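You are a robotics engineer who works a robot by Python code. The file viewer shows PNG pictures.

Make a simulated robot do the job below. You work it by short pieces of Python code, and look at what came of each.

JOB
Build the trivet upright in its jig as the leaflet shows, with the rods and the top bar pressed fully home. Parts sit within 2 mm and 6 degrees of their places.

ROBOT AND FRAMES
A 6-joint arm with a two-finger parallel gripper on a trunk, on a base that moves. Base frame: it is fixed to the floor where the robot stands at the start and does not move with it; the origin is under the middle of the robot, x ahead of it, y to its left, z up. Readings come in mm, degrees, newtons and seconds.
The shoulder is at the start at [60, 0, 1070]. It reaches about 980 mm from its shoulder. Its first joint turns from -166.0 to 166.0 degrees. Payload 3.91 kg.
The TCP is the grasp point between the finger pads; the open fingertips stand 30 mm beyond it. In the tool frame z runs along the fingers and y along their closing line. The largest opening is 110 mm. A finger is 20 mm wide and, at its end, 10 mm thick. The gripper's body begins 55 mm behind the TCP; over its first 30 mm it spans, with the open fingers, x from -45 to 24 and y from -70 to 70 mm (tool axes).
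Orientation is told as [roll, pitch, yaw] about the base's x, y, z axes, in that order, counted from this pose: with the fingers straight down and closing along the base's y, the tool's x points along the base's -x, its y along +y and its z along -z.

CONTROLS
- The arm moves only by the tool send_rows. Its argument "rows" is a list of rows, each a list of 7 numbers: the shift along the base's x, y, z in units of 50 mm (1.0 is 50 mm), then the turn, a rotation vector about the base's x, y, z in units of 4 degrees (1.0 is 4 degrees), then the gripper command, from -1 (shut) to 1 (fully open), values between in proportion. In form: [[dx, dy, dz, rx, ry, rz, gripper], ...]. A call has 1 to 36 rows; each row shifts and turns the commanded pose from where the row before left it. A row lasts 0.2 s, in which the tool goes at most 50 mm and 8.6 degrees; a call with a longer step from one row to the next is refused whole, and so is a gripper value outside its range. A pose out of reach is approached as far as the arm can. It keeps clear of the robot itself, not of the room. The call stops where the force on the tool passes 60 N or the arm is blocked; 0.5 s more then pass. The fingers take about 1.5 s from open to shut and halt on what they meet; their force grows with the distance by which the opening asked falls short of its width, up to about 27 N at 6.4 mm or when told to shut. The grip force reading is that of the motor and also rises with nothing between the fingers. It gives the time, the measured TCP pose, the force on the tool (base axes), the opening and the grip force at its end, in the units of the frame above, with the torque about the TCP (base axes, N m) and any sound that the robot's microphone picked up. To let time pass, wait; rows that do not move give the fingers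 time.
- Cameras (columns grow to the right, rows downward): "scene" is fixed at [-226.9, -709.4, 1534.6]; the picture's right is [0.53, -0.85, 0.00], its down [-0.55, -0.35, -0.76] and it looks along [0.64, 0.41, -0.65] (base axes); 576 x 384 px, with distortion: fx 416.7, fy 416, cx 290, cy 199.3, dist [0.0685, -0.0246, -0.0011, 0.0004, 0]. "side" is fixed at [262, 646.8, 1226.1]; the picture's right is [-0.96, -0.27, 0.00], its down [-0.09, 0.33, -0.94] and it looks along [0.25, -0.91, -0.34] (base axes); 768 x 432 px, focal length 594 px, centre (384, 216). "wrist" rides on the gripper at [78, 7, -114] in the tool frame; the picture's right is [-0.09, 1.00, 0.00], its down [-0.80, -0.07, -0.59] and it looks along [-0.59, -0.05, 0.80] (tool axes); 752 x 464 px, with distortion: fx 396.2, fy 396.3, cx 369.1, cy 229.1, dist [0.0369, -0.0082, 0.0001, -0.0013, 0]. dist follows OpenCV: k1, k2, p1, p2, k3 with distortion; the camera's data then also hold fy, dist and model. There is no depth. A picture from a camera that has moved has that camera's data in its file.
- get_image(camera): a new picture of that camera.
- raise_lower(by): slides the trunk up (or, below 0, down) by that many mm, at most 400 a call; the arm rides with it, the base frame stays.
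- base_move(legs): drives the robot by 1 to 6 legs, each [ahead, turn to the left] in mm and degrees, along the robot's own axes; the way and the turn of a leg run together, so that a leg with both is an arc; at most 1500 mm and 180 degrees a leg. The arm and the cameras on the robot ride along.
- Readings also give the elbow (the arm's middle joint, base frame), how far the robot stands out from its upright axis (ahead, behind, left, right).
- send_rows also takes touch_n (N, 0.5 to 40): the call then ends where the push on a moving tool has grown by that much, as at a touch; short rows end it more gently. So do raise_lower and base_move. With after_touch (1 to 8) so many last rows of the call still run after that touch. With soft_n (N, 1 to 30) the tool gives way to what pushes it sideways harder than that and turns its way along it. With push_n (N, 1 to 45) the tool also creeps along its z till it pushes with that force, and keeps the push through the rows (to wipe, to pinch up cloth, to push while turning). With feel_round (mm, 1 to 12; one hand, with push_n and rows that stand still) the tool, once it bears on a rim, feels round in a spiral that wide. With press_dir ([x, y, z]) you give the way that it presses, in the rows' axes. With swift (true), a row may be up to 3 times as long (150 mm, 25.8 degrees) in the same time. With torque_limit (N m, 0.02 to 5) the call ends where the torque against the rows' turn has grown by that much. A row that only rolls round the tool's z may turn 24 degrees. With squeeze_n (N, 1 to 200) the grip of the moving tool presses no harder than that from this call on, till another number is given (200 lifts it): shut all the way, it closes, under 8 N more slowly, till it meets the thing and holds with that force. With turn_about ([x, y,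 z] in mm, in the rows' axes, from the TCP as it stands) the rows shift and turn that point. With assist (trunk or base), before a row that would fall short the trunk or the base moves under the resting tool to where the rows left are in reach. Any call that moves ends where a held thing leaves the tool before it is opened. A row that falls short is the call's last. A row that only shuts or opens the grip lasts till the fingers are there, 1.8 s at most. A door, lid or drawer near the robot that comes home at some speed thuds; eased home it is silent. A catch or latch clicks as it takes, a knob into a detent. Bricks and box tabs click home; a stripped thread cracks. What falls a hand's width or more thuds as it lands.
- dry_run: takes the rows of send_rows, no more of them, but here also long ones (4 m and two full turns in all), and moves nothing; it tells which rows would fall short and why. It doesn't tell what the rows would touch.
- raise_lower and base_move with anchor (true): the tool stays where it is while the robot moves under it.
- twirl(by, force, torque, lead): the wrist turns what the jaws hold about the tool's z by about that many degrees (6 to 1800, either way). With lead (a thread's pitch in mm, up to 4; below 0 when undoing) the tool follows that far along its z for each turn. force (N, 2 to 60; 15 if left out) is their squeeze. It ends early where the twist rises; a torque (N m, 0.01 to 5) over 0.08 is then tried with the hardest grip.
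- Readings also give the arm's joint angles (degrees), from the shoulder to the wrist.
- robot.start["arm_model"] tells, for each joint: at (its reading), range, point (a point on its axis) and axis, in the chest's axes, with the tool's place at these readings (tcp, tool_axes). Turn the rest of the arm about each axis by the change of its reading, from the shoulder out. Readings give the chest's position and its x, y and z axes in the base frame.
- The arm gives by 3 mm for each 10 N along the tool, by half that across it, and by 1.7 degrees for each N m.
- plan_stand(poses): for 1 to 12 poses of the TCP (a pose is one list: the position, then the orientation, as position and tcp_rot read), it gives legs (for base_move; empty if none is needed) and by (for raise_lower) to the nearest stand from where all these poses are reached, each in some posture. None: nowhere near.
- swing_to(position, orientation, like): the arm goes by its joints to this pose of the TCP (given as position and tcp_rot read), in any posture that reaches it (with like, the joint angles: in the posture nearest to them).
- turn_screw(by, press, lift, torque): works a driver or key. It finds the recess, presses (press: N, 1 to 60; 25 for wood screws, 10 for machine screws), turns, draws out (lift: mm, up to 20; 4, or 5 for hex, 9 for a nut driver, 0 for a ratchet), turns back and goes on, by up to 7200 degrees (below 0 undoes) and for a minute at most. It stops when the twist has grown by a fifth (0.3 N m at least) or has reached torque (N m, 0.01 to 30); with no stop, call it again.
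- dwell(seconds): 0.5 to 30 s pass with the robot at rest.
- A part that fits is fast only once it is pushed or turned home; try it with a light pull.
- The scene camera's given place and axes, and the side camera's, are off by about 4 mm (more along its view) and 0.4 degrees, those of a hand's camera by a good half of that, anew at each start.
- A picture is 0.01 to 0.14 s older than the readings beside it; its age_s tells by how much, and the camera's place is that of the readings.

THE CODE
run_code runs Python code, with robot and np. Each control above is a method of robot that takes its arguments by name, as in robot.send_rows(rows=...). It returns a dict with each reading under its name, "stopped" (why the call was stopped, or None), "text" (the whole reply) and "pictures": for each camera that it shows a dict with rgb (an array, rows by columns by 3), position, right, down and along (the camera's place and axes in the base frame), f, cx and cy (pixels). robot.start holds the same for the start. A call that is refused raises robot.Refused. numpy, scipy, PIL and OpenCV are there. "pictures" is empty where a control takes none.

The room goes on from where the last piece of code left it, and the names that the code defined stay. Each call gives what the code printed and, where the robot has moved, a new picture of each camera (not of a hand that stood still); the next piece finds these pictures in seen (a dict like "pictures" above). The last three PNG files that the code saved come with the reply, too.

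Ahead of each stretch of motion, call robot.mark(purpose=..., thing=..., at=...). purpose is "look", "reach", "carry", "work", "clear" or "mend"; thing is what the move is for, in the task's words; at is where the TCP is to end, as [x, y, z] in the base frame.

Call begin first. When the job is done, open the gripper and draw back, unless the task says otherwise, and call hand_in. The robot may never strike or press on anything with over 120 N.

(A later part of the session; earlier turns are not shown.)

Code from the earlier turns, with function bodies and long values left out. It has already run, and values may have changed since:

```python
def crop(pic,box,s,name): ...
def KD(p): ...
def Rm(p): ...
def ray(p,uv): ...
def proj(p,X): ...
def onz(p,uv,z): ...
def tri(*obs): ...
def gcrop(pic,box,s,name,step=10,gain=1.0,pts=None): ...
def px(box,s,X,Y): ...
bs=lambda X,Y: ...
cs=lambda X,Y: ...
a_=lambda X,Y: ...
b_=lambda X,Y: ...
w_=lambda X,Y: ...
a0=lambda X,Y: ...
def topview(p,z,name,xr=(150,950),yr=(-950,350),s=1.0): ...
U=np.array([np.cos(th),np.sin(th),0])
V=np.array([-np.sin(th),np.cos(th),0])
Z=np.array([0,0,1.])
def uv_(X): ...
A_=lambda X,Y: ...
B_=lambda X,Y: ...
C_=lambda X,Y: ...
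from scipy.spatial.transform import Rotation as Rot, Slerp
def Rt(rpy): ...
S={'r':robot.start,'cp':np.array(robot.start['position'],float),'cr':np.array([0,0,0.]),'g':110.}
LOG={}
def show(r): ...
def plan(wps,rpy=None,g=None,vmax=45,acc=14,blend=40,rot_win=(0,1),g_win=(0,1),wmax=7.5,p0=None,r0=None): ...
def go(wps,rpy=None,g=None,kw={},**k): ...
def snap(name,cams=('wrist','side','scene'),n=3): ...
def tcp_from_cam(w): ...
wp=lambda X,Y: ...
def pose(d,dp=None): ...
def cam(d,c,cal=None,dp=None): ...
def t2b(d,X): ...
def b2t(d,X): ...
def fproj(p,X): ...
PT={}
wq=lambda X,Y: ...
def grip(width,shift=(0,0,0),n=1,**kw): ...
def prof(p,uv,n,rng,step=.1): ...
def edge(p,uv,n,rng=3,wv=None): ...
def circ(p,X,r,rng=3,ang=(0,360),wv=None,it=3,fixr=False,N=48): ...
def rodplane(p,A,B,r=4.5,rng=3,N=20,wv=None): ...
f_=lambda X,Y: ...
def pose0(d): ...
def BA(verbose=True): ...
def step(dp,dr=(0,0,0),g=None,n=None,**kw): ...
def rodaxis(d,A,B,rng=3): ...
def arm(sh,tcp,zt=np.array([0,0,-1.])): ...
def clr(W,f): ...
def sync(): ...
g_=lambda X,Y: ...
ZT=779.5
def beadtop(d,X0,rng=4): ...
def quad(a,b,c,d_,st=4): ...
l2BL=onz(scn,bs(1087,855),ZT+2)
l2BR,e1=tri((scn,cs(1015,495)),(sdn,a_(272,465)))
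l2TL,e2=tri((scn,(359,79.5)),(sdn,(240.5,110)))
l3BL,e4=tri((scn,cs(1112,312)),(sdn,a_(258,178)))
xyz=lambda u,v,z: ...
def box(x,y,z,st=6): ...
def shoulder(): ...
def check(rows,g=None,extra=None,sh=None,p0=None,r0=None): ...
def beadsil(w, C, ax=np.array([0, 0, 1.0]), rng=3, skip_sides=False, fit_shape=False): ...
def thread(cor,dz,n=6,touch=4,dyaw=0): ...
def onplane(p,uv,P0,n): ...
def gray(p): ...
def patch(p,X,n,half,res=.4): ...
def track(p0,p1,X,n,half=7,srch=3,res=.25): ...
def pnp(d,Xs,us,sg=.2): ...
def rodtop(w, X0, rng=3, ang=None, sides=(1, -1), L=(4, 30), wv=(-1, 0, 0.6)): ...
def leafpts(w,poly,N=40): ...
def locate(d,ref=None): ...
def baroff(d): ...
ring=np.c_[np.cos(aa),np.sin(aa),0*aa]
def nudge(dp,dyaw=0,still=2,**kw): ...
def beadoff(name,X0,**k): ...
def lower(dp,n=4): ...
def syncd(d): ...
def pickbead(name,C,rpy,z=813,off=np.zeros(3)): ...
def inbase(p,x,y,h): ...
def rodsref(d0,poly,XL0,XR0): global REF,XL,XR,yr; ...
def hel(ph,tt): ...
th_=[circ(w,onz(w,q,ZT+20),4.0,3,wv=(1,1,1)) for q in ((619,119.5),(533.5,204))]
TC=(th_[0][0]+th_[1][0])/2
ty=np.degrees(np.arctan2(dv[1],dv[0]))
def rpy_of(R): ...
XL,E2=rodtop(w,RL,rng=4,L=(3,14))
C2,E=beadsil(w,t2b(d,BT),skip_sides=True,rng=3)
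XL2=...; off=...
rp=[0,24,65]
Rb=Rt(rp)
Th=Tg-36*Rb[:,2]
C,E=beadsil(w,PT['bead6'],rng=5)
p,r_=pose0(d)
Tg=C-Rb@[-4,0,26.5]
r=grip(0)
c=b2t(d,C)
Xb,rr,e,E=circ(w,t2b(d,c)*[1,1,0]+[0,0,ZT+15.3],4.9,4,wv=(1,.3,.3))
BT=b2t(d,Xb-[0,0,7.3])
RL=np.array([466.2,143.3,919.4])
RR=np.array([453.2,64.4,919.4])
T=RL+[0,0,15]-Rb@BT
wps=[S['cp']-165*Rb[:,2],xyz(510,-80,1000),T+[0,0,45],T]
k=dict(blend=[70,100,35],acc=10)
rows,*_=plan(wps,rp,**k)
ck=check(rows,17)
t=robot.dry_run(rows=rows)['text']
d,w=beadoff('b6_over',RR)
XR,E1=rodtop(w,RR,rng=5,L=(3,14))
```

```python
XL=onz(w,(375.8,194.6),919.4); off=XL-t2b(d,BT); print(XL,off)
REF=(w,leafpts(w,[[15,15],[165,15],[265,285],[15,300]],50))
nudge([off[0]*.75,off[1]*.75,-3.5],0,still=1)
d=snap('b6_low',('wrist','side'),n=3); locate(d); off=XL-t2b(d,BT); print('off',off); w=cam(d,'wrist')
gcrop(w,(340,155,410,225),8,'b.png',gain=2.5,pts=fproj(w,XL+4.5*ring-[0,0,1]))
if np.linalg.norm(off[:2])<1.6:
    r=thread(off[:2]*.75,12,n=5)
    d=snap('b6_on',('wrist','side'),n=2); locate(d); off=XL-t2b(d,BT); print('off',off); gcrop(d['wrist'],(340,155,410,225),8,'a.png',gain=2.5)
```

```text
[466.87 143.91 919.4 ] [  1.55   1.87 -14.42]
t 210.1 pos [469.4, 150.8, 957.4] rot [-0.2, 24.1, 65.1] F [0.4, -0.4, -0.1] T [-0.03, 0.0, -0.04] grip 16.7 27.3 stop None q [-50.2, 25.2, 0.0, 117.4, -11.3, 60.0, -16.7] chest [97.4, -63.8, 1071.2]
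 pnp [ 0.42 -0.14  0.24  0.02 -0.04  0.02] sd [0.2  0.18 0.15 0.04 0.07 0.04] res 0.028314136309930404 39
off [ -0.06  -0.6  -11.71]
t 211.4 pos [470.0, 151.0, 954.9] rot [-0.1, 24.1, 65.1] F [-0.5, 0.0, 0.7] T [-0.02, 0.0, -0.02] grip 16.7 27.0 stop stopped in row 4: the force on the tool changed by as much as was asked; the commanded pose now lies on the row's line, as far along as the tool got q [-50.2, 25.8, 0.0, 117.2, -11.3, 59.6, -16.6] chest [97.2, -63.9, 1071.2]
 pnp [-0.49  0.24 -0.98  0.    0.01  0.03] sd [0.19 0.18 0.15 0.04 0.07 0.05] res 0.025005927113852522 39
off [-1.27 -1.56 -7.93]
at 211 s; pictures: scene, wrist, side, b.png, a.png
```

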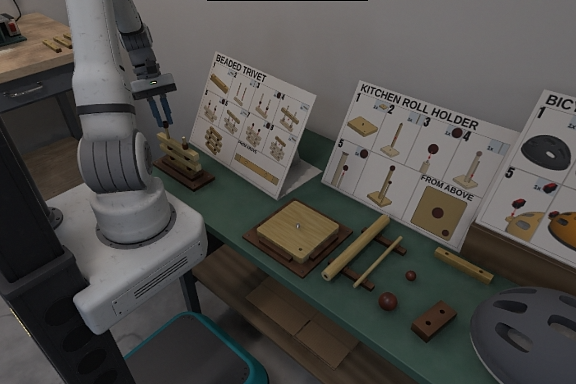

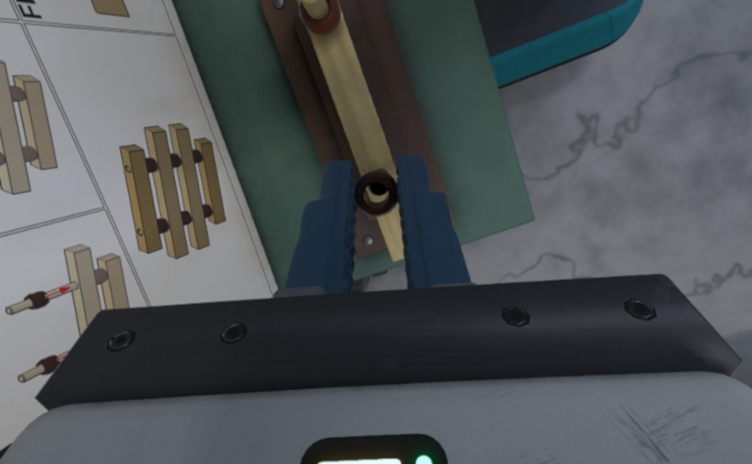

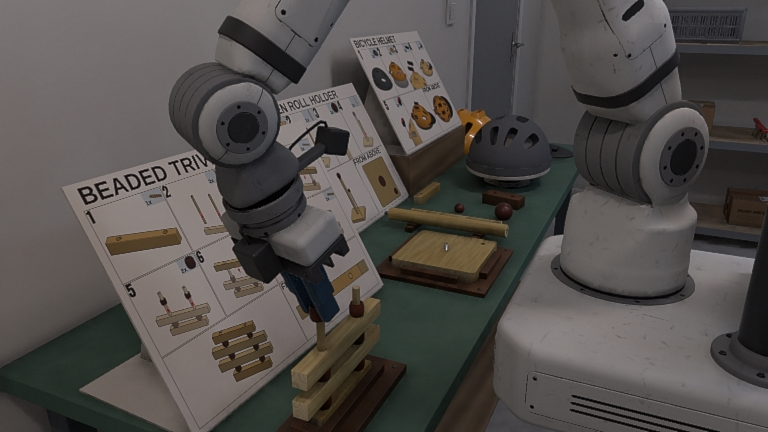

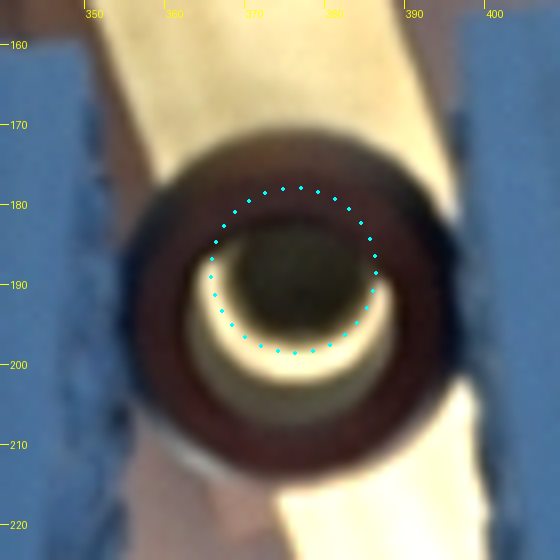

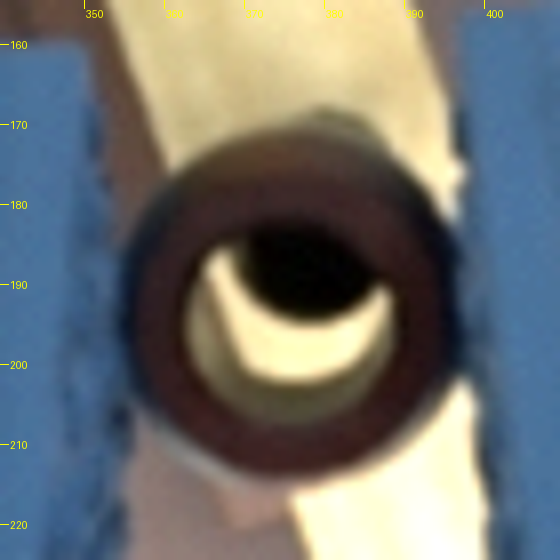

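```python
rows=[[off[0]/50,off[1]/50,1/50,0,0,0,-1]]+[[0,0,-1.5/50,0,0,0,-1]]*2+[[0,0,-3/50,0,0,0,-1]]*3
r=robot.send_rows(rows=rows,touch_n=4); S['r']=r; show(r)
d=snap('b6_on2',('wrist','side'),n=2); locate(d); off=XL-t2b(d,BT); print('off',off); gcrop(d['wrist'],(340,155,410,225),8,'a.png',gain=2.5); syncd(d)
```

```text
t 212.8 pos [469.4, 148.1, 954.7] rot [-0.2, 24.1, 65.1] F [-0.8, 0.3, 0.9] T [0.01, -0.02, 0.0] grip 16.7 26.8 stop stopped in row 4: the force on the tool changed by as much as was asked; the commanded pose now lies on the row's line, as far along as the tool got q [-49.9, 25.5, 0.0, 117.6, -11.5, 59.4, -16.7] chest [97.3, -63.8, 1071.2]
 pnp [ 0.07  0.07 -0.53  0.02 -0.    0.  ] sd [0.19 0.18 0.15 0.04 0.07 0.04] res 0.02935128244504881 38
off [-0.78  1.46 -7.91]
at 213 s; pictures: scene, wrist, side, a.png
```

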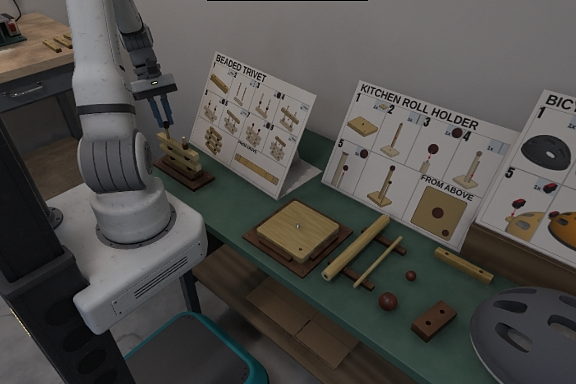

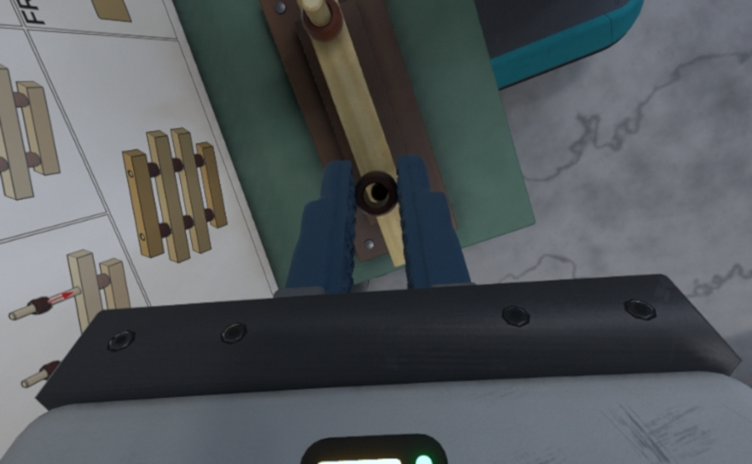

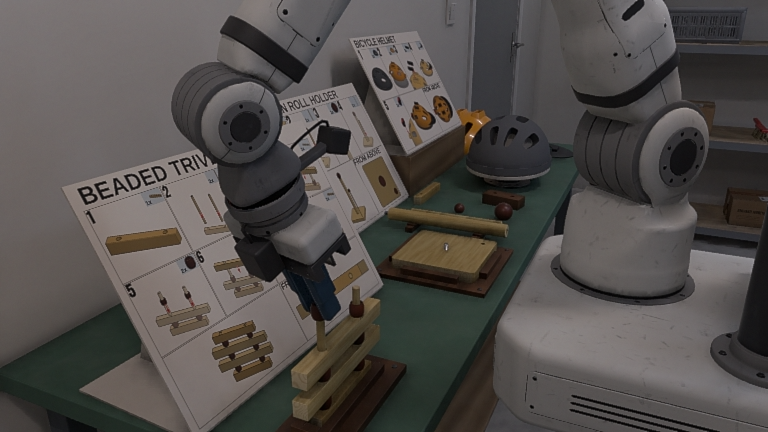

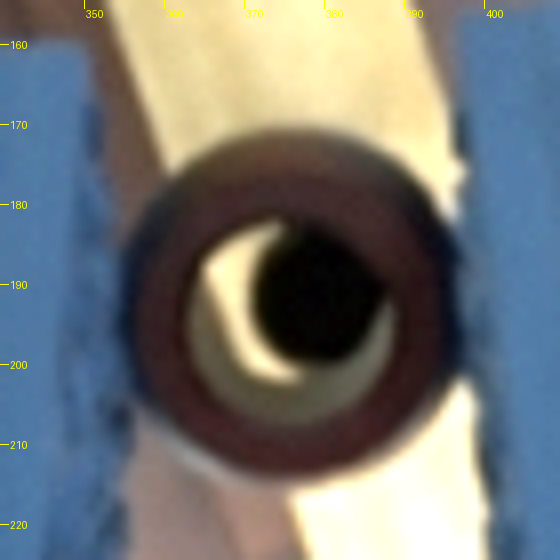

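```python
rows=[[-.6/50,1.35/50,.4/50,0,0,0,-1]]+[[0,0,-2/50,0,0,0,-1]]+[[0,0,-3/50,0,0,0,-1]]*3
r=robot.send_rows(rows=rows,touch_n=4); S['r']=r; show(r)
d=snap('b6_on3',('wrist','side'),n=2); locate(d); off=XL-t2b(d,BT); print('off',off); gcrop(d['wrist'],(340,155,410,225),8,'a.png',gain=2.5); syncd(d)
```

```text
t 214.1 pos [468.9, 151.4, 945.3] rot [-0.2, 24.1, 65.1] F [-0.4, 0.1, -0.8] T [-0.01, 0.0, 0.02] grip 16.7 26.5 stop None q [-50.2, 26.6, 0.0, 117.7, -11.5, 58.4, -16.2] chest [97.4, -63.8, 1071.2]
 pnp [-0.23 -0.12 -0.35 -0.05  0.01  0.04] sd [0.21 0.2  0.17 0.05 0.07 0.05] res 0.03166673930435593 33
off [ 0.26 -0.62  1.11]
at 214 s; pictures: scene, wrist, side, a.png
```

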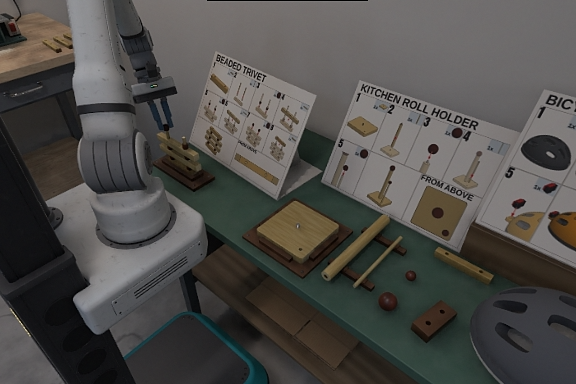

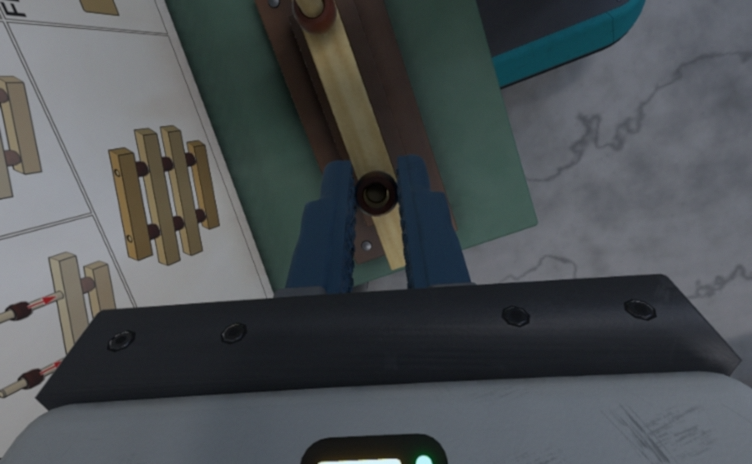

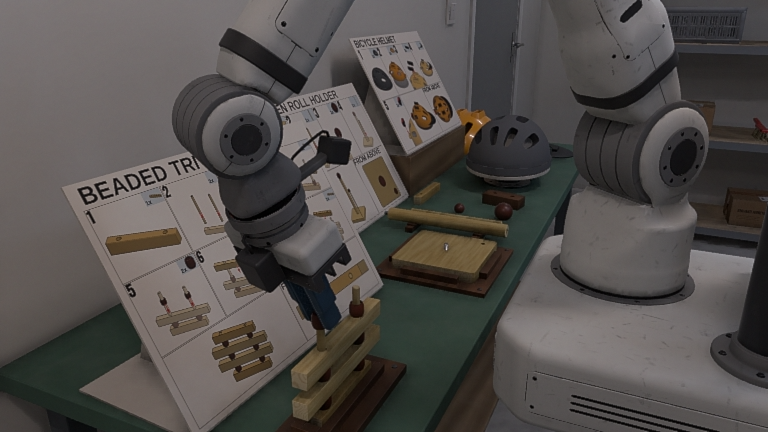

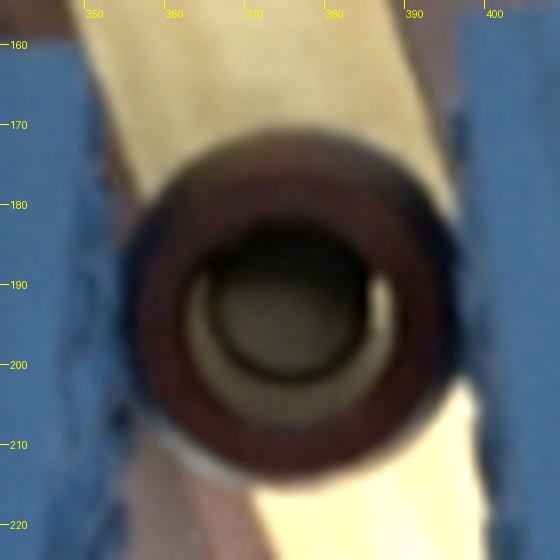

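```python
go([S['cp']+[.15,-.4,-25]],acc=6)
robot.mark(purpose='clear',thing='sixth bead',at=list(S['cp']+[0,0,70]))
r=grip(32)
Rb=Rt([0,39,ty])@Rot.from_euler('x',6,degrees=True).as_matrix(); rp=rpy_of(Rb); print(rp)
Tg=TC-[0,0,4.5]+6*V-2*U-Rb@[-2,0,22]; app=np.array(-Rb[:,2])-.25*U; app/=np.linalg.norm(app); Th=Tg+[0,0,45]+5*V
print(check([[0,0,0,0,0,0,0]],32,p0=Tg,r0=rp))
wps=[S['cp']+[0,0,95],xyz(515,-70,1005),Th+[0,0,100]+25*V-15*U,Th]; k=dict(blend=[40,100,60],rot_win=(.3,.8),acc=11)
rows,*_=plan(wps,rp,**k); ck=check(rows); t=robot.dry_run(rows=rows)['text']; print(ck,t)
assert 'every' in t and min(v[0] for v in ck.values())>=8
robot.mark(purpose='reach',thing='top bar',at=list(Tg))
Th=Tg+[0,0,45]+14*V-6*U; wps[-1]=Th; wps[-2]=Th+[0,0,100]+25*V-15*U
rows,*_=plan(wps,rp,**k); print(check(rows))
go(wps,rp,**k)
d=snap('T_pre'); print(pose0(d)); w=cam(d,'wrist')
gcrop(w,(0,0,500,300),3,'a.png',step=20,gain=1.8,pts=fproj(w,np.r_[[th_[0][0],th_[1][0],l2BR,l3BL],np.linspace(xyz(667,-588,ZT),xyz(667,-700,ZT),8),np.linspace(xyz(667,-588,880),xyz(667,-640,880),6),np.linspace(l2BR,l2BR+.4*(l2TL-l2BL),8)]))
gcrop(d['side'],(280,270,410,432),5,'b.png',gain=2)
```

```text
t 215.3 pos [470.0, 151.1, 919.2] rot [-0.2, 24.1, 65.1] F [-0.4, -0.2, 0.6] T [0.0, 0.03, 0.0] grip 16.7 27.3 stop None q [-50.1, 29.6, 0.0, 118.0, -12.0, 55.0, -15.5] chest [97.4, -63.8, 1071.2]
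  err [ 0.24  0.69 -1.37] rows 4
t 216.0 pos [470.1, 151.1, 919.1] rot [-0.2, 24.1, 65.1] F [-0.2, -1.5, -0.1] T [-0.02, -0.01, 0.01] grip 31.7 0.1 stop None q [-50.1, 29.7, 0.0, 118.0, -12.0, 55.0, -15.5] chest [97.3, -63.9, 1071.2]
[-6.   39.   80.09]
{'leaf2': (13, 0), 'leaf3': (21, 0), 'block': (9, 0), 'holder': (90, 0)}
{'rods': (16, 1), 'leaf1': (47, 13), 'wedge': (72, 11), 'leaf3': (26, 24), 'block': (9, 25), 'leaf2': (35, 25)} every row is in reach
{'rods': (16, 1), 'leaf1': (48, 13), 'wedge': (72, 11), 'leaf3': (32, 23), 'block': (15, 25), 'leaf2': (39, 25)}
t 221.7 pos [516.3, -671.2, 856.5] rot [-6.0, 39.2, 79.8] F [-0.4, -0.8, 0.5] T [0.04, 0.01, -0.02] grip 31.7 0.1 stop None q [42.8, 51.8, 0.0, 91.4, -80.6, 23.7, -61.3] chest [97.3, -63.9, 1071.2]
  err [-1.15 -0.48 -1.76] rows 26
(array([ 516.76, -671.16,  856.59]), array([-5.98, 39.09, 79.85]))
at 222 s; pictures: scene, wrist, side, a.png, b.png
```

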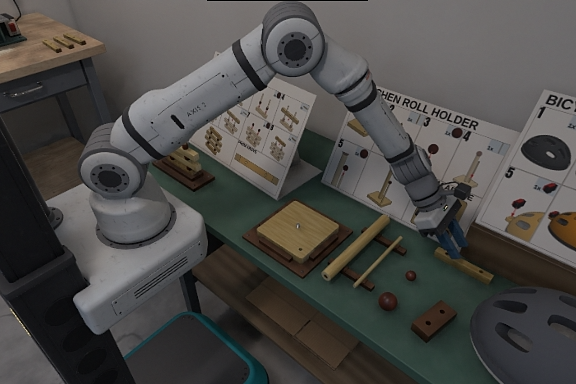

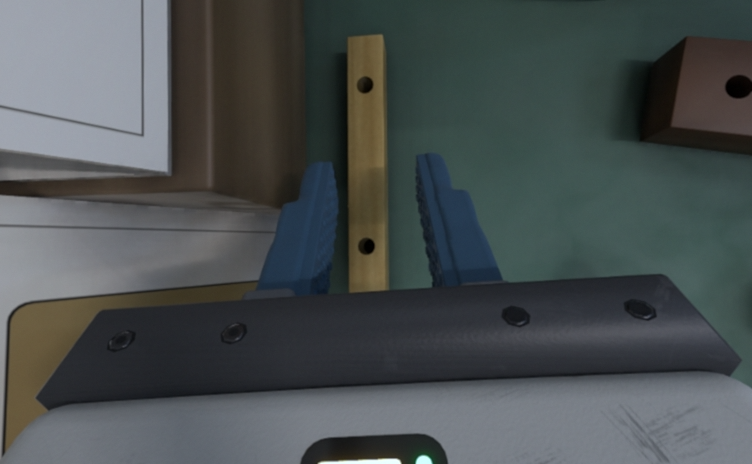

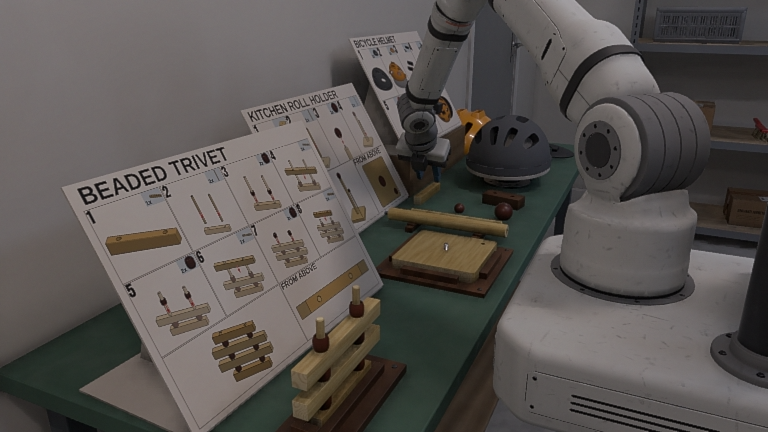

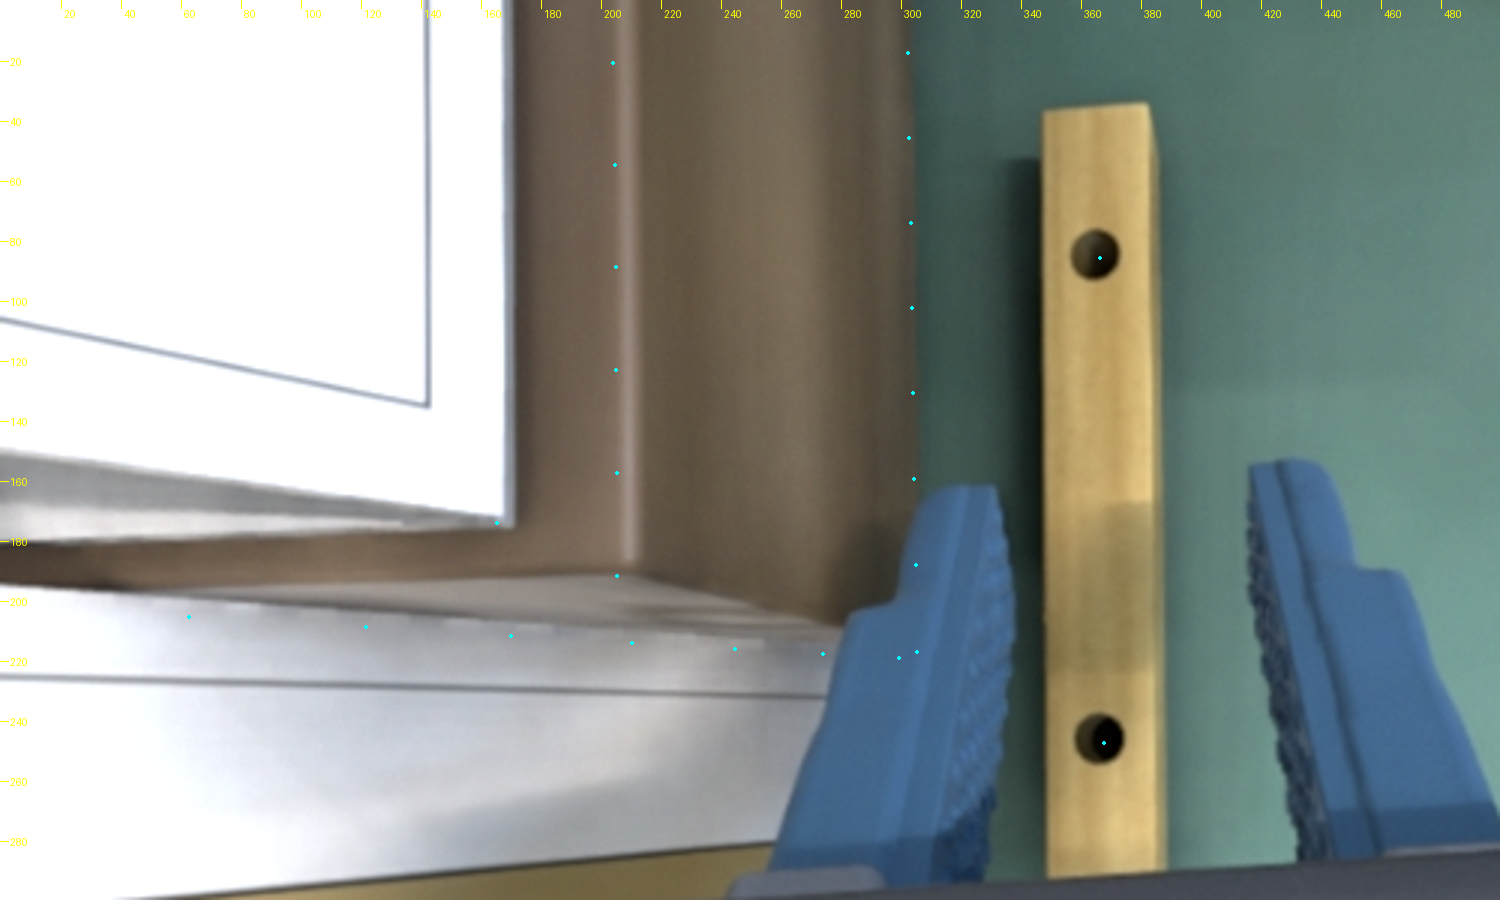

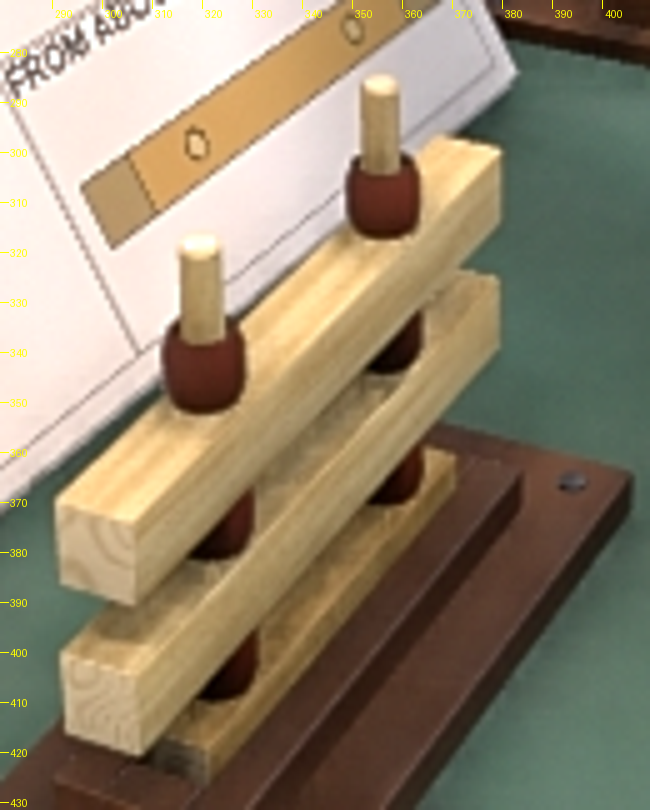

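```python
th_=[circ(w,h[0],4.0,4,wv=(1,1,1)) for h in th_]; TC=(th_[0][0]+th_[1][0])/2; print([h[:3] for h in th_],uv_(TC))
p,r_=pose0(d); S['cp']=(S['cp']+p)/2; S['cr']=r_.copy()
Tg=TC-[0,0,4.8]+6*V-1.2*U-Rb@[-2,0,22]; print(check([[0,0,0,0,0,0,0]],32,p0=Tg,r0=rp),[(Tg+Rb@[-10,y,30])[2] for y in (-26,26)])
r=go([Tg+[0,0,24]+3*V,Tg],rp,acc=5,vmax=6,blend=10,kw=dict(touch_n=4))
d=snap('T_at',('wrist',)); syncd(d); w=cam(d,'wrist')
h2=[circ(w,h[0],4.0,6,wv=(1,1,1)) for h in th_]; HT=b2t(d,[h[0] for h in h2]); print(HT,HT.mean(0))
assert not r['stopped']
r=grip(0)
d=snap('T_grip',('wrist','side')); syncd(d); print(pose0(d)); w=cam(d,'wrist')
gcrop(w,(270,0,480,320),3,'a.png',gain=1.5)
```

```text
[(array([ 529.82, -665.59,  799.5 ]), np.float64(4.0722384301820025), np.float64(0.029251873928057837)), (array([ 516.16, -744.28,  799.5 ]), np.float64(4.110224986807577), np.float64(0.028306073185992986))] [ 630.03 -611.16  799.5 ]
{'leaf2': (12, 0), 'leaf3': (21, 0), 'block': (8, 0), 'holder': (90, 0)} [np.float64(785.5944081753032), np.float64(781.3702467748436)]
t 224.2 pos [522.1, -687.2, 811.8] rot [-5.8, 39.0, 80.4] F [-0.1, 0.0, -0.1] T [0.0, -0.01, -0.03] grip 31.7 0.0 stop None q [43.4, 58.2, 0.0, 86.2, -84.0, 22.9, -58.6] chest [97.5, -64.1, 1071.2]
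  err [-0.51 -0.81 -1.16] rows 10
[[-25.54  -3.6   -4.67]
 [ 36.47   1.85  45.29]] [ 5.46 -0.87 20.31]
t 225.1 pos [522.3, -687.2, 811.8] rot [-5.8, 39.0, 80.4] F [0.3, 0.5, 1.5] T [0.0, 0.0, 0.01] grip 16.8 27.6 stop None q [43.4, 58.2, 0.0, 86.1, -84.0, 23.0, -58.6] chest [97.4, -64.0, 1071.2]
(array([ 523.01, -687.8 ,  811.69]), array([-5.83, 39.05, 80.45]))
at 225 s; pictures: scene, wrist, side, a.png
```

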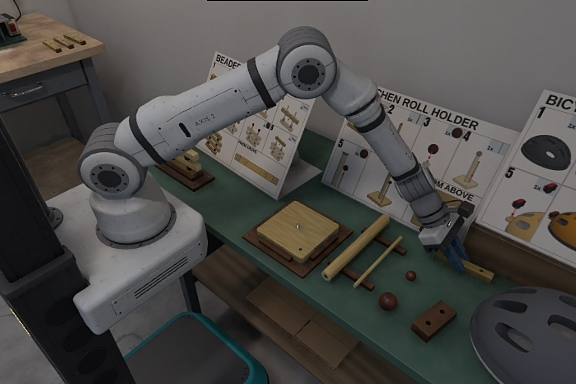

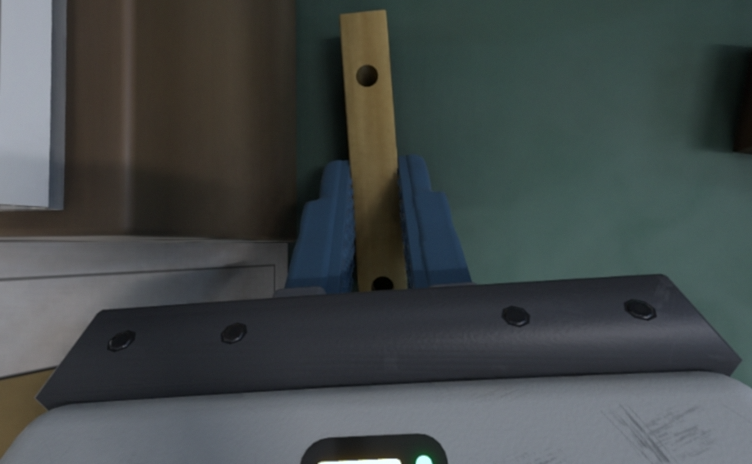

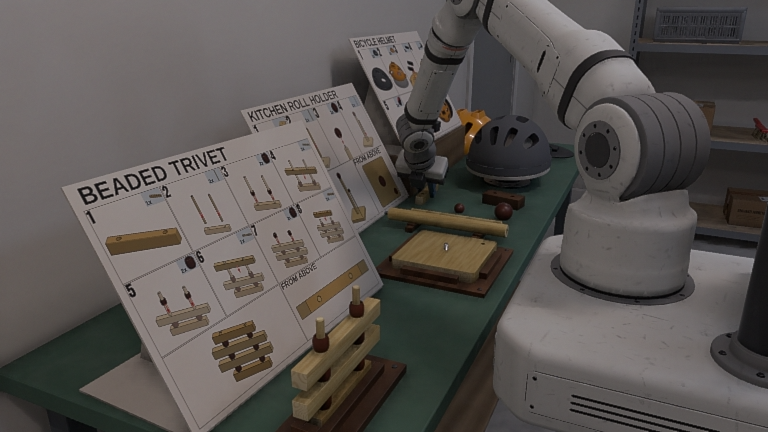

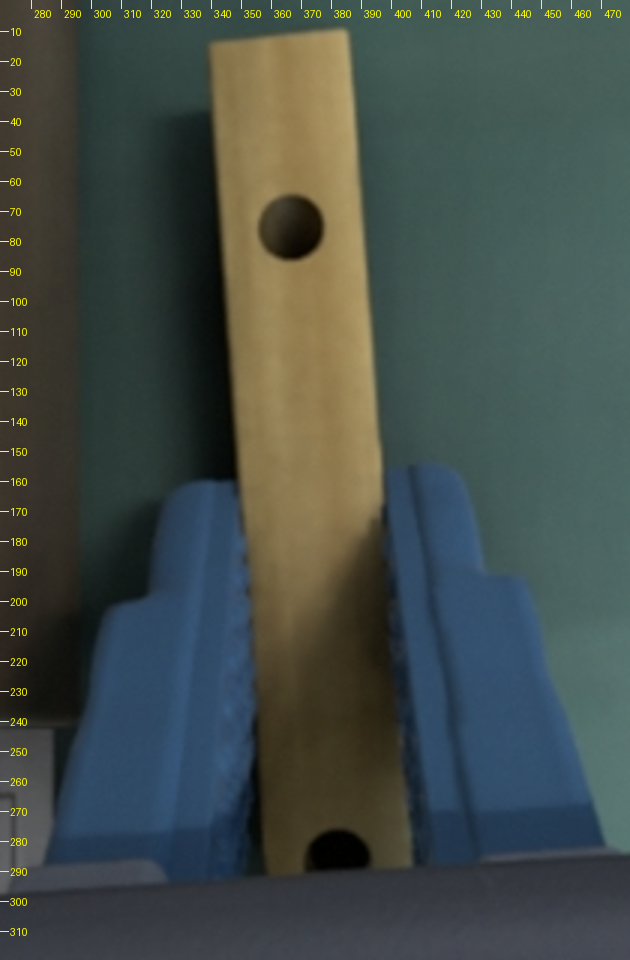

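```python
p,R=pose(d); ax=np.cross(Z,R[:,1]); ax=R.T@ax/np.linalg.norm(ax); ax*=np.sign(ax[0]); pit=np.degrees(np.arctan2(ax[2],ax[0])); print(ax,pit)
hn=b2t(d,onz(w,(366.3,75.5),ZT+20.7)); print(hn); HT=np.array([hn-80*ax,hn])
rp=np.array([0,pit,80.6]); Rb=Rt(rp); RL=np.array([466.6,143.9,919.4]); RR=np.array([453.6,65.0,919.4]); RC=(RL+RR)/2
T=RC+40*U+[0,0,36]-Rb@HT.mean(0); print(T)
up=np.array([ax[2],0,-ax[0]]); bb=box((-65,65),(-9,9),(-20,0)); BARP=HT.mean(0)+np.outer(bb[:,0],ax)+np.outer(bb[:,1],[0,1,0])+np.outer(bb[:,2],up)
c=S['cp']; wps=[c+[0,0,35]+5*V-4*U,c+[0,0,150]+40*V-35*U,xyz(505,-70,1000),T]; k=dict(blend=[17,60,100],rot_win=(.15,.6),acc=8)
rows,*_=plan(wps,rp,**k); ck=check(rows,17,BARP); t=robot.dry_run(rows=rows)['text']; print(ck,t)
assert 'every' in t and min(v[0] for v in ck.values())>=9
robot.mark(purpose='carry',thing='top bar',at=list(RC+[0,0,15]-Rb@HT.mean(0)))
go(wps,rp,**k)
d=snap('T_near',('wrist','side'),n=5); print(pose0(d)); w=cam(d,'wrist'); s=cam(d,'side')
cor8=np.array([HT.mean(0)+a*ax+b*np.array([0,1,0])+c_*up for a in (-65,65) for b in (-9,9) for c_ in (-20,0)])
gcrop(w,(300,0,560,300),4,'a.png',gain=1.4,pts=fproj(w,np.r_[[RL,RR],t2b(d,HT),t2b(d,cor8)]))
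gcrop(s,(250,240,400,380),7,'b.png',gain=2,pts=fproj(s,np.r_[[RL,RR],t2b(d,HT),t2b(d,cor8)]))
```

```text
[ 0.78 -0.    0.63] 39.19265810274152
[36.47 -0.19 44.63]
[502.08 114.26 966.94]
{'leaf2': (12, 0), 'leaf3': (19, 0), 'block': (13, 0), 'helmet': (80, 1), 'holder': (90, 0), 'leaf1': (52, 14), 'wedge': (73, 16), 'rods': (33, 22)} every row is in reach
t 230.6 pos [502.5, 115.2, 968.2] rot [0.0, 39.3, 80.5] F [-0.4, -0.5, -0.7] T [-0.01, 0.02, 0.0] grip 16.8 27.0 stop None q [-50.2, 29.7, 0.0, 113.0, -25.2, 71.3, -24.1] chest [97.4, -63.7, 1071.2]
  err [0.42 0.94 1.26] rows 26
(array([502.83, 115.46, 968.43]), array([-0.02, 39.21, 80.49]))
at 231 s; pictures: scene, wrist, side, a.png, b.png
```

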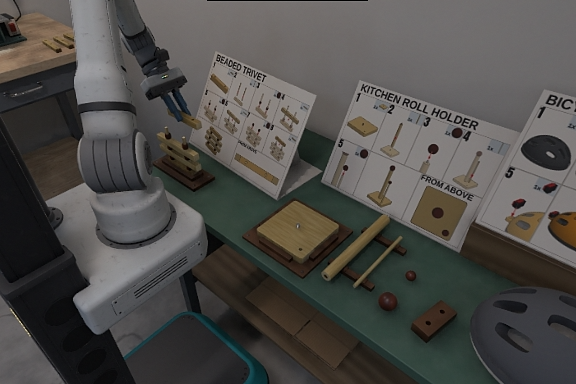

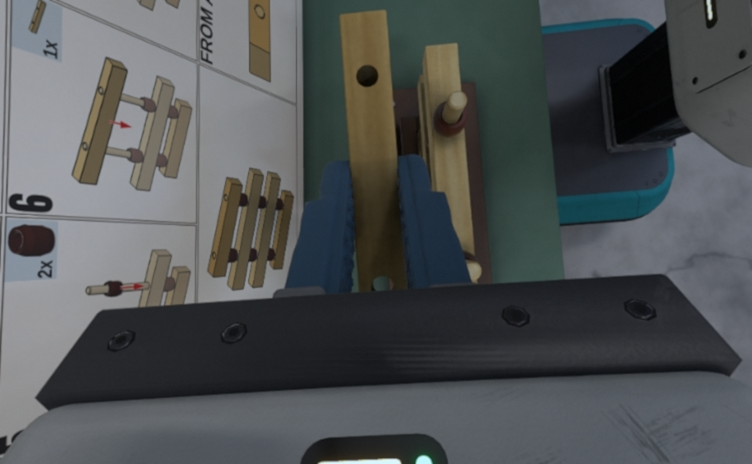

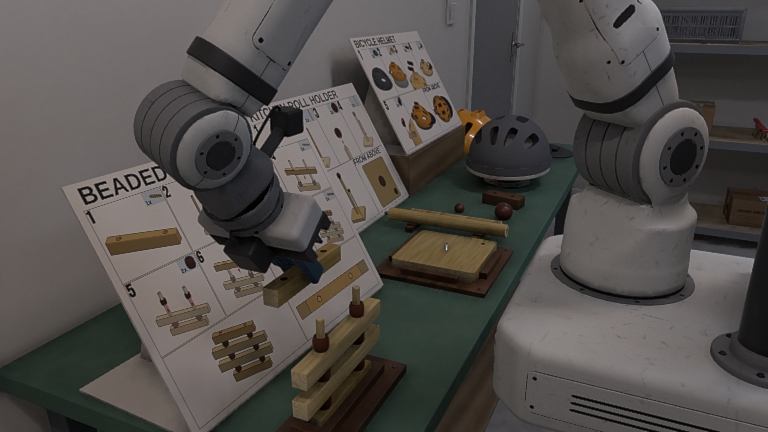

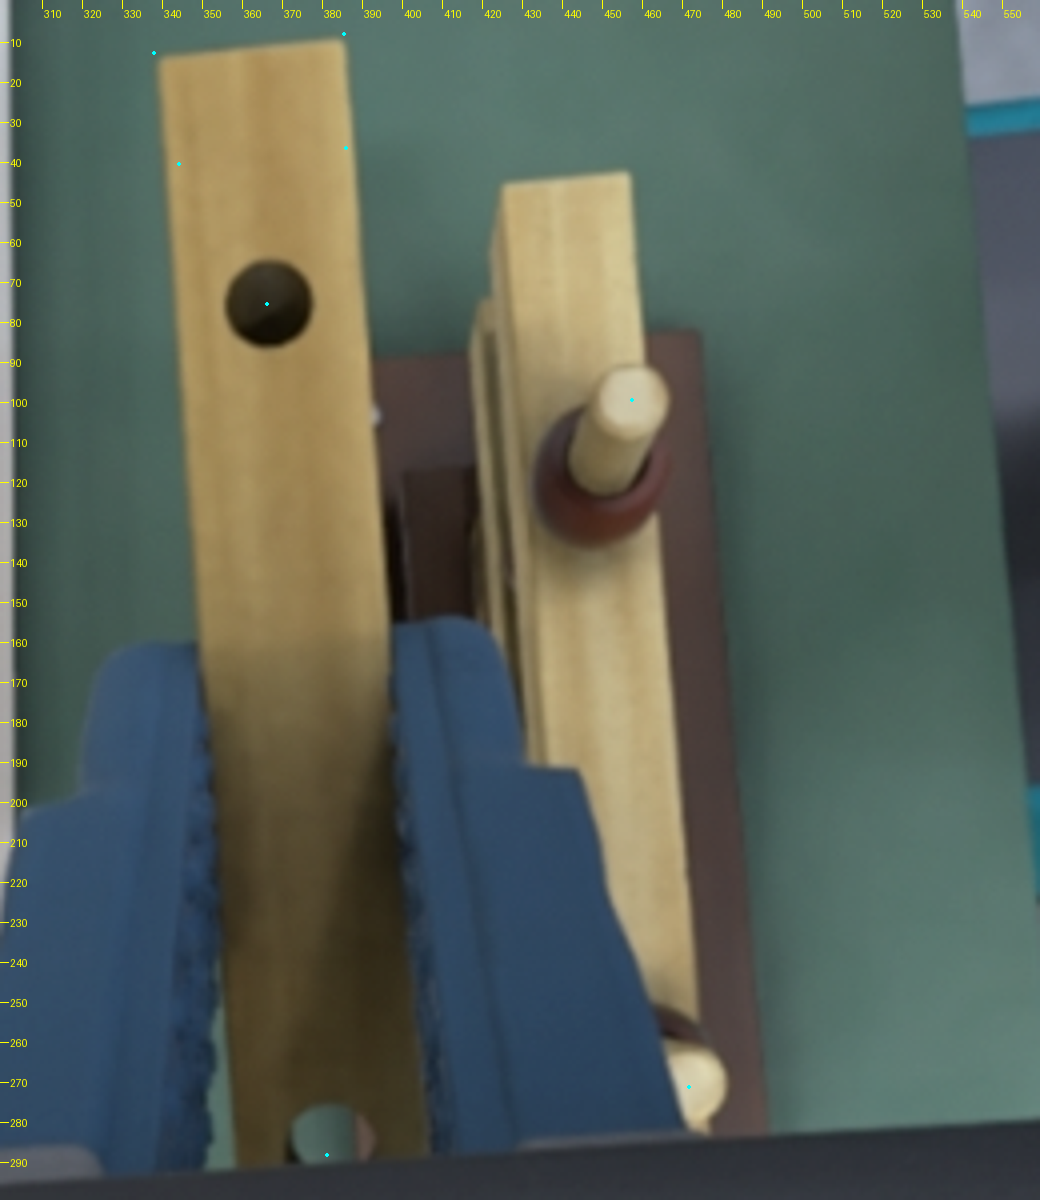

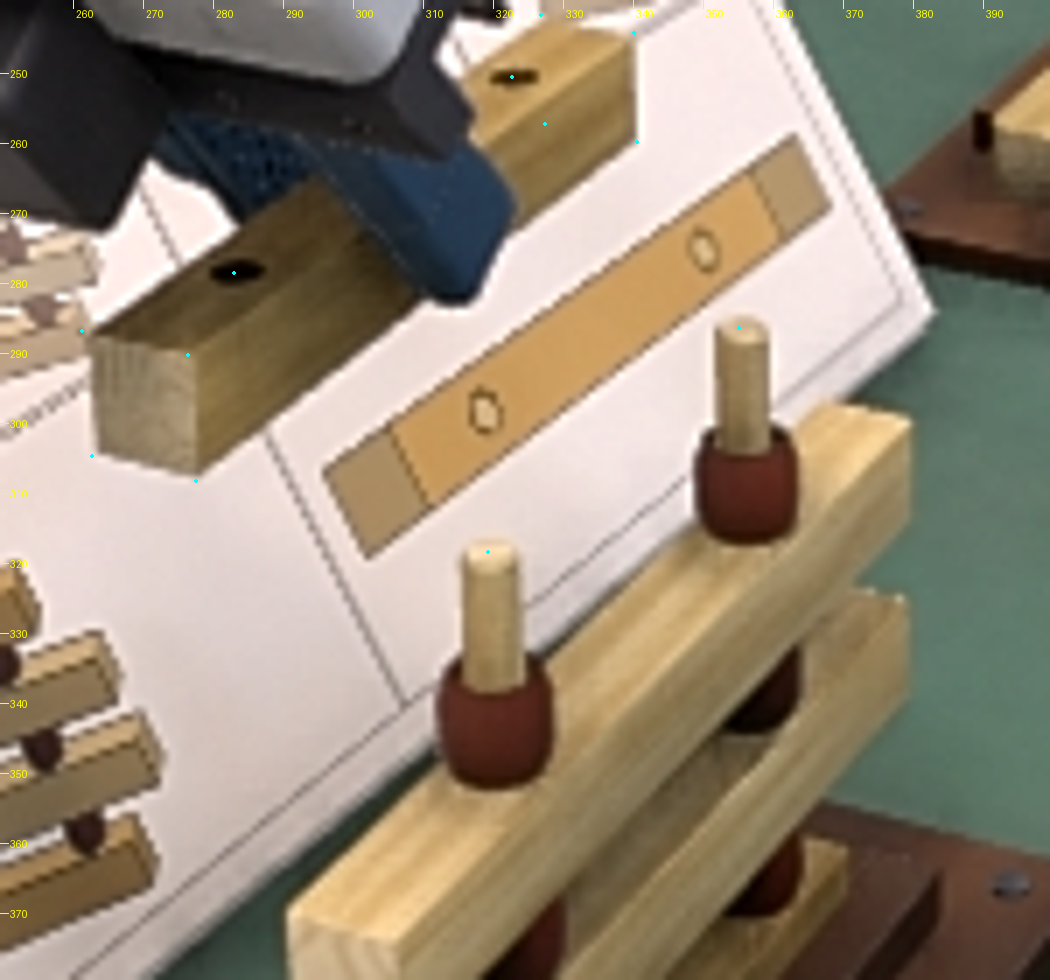

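```python
d=LOG['T_near']; d['dp']=np.zeros(6); w=cam(d,'wrist'); s=cam(d,'side')
zt=t2b(d,HT)[:,2].mean()-1.0
hr=circ(w,onz(w,(366.5,75.4),zt),4.1,2,wv=(1,1,0)); hl=circ(w,onz(w,(382.2,286.3),zt),hr[1],1.5,ang=(165,300),wv=(0,0,-1),fixr=True)
dh=hl[0]-hr[0]; print(hr[:3],hl[:3],np.linalg.norm(dh),np.degrees(np.arctan2(dh[1],dh[0])))
print('side',[circ(s,h[0],4.1,2,wv=(1,1,1))[0] for h in (hl,hr)])
HT=b2t(d,[hl[0],hr[0]]); print(HT)
xr=circ(w,onz(w,(457.7,99.7),918.6),4.5,1.5,ang=(130,290),wv=(-1,-1,0)); xl=circ(w,onz(w,(471.5,270.5),918.6),xr[1],1.5,ang=(120,255),wv=(-1,-1,0),fixr=True)
XR=xr[0]+[0,0,.8]; XL=xl[0]+[0,0,.8]; dv=XL-XR; yr=np.degrees(np.arctan2(dv[1],dv[0])); print(xr[:3],xl[:3],np.linalg.norm(dv),yr)
for X in (XL,XR): print(rodplane(s,X-[0,0,11],X-[0,0,4],rng=2)[:4])
gcrop(w,(340,50,500,300),4,'a.png',gain=1.4,pts=np.r_[hr[3][::3],hl[3][::3],xr[3][::4],xl[3][::4]])
REF=(w,leafpts(w,[[110,15],[285,15],[285,200],[270,285],[110,285]],60))
def baroff(d):
    Hw=t2b(d,HT-20*up); dh=Hw[0]-Hw[1]; off=(XL+XR)/2-Hw.mean(0); dy=yr-np.degrees(np.arctan2(dh[1],dh[0]))
    print('off',off,'uv',uv_(off)[:2],'dyaw',dy,'dz L-R',dh[2],'arm err',pose(d)[0]-S['cp']); return off,dy
off,dy=baroff(d)
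assert abs(np.linalg.norm(dv)-80)<.6 and abs(np.linalg.norm(dh)-80)<.6 and abs(dy)<.8
p,r_=pose0(d); S['cp']=(S['cp']+p)/2; S['cr']=r_.copy(); T=p+off+[0,0,4.5]
go([T+[0,0,10],T],[0,pit,r_[2]+dy],acc=5,blend=9)
d=snap('T_over',('wrist','side'),n=4); print(pose0(d)); locate(d); off,dy=baroff(d); w=cam(d,'wrist')
gcrop(w,(355,260,410,305),12,'b.png',gain=2.5,pts=fproj(w,XL+4.5*ring-[0,0,1]))
```

```text
(array([493.5 ,  59.32, 955.89]), np.float64(4.164075680742518), np.float64(0.013899197661621177)) (array([506.49, 138.3 , 955.89]), np.float64(4.164075680742518), np.float64(0.027087732338183734)) 80.04679849877894 80.6589688365991
side [array([507.51, 136.58, 955.89]), array([493.94,  57.64, 955.89])]
[[-25.85   0.16  -4.91]
 [ 36.18  -0.05  45.69]]
(array([452.98,  64.87, 918.6 ]), np.float64(3.7533789998607485), np.float64(0.05537814923230022)) (array([465.89, 143.58, 918.6 ]), np.float64(3.7533789998607485), np.float64(0.07897450737088807)) 79.76978188752852 80.68204415082194
(array([ 0.93,  0.38, -0.  ]), array([0.49, 0.52]), np.float64(8.688334269385367), np.float64(0.07855608282198018))
(array([ 0.95,  0.32, -0.  ]), array([0.29, 0.3 ]), np.float64(9.01829238997808), np.float64(0.016194963159241155))
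off [-40.56   5.42 -16.49] uv [-40.91  -1.21] dyaw 0.023075314222822385 dz L-R 0.0 arm err [0.76 1.2  1.49]
t 232.1 pos [463.3, 121.9, 954.6] rot [0.0, 39.3, 80.5] F [0.7, -0.3, 0.1] T [0.02, 0.0, 0.0] grip 16.8 26.6 stop None q [-53.9, 28.9, 0.0, 117.9, -23.4, 68.5, -20.2] chest [97.4, -63.9, 1071.2]
  err [ 1.03  1.02 -1.84] rows 6
(array([463.84, 121.88, 954.78]), array([ 0.  , 39.23, 80.5 ]))
 pnp [-0.56 -0.78  0.24  0.09  0.05  0.08] sd [0.15 0.15 0.14 0.04 0.06 0.04] res 0.0435147974407073 53
off [-0.99 -0.25 -3.07] uv [-0.93 -0.41] dyaw -0.05019692687262989 dz L-R 0.08311972716614946 arm err [ 1.01  0.21 -1.41]
at 232 s; pictures: scene, wrist, side, a.png, b.png
```

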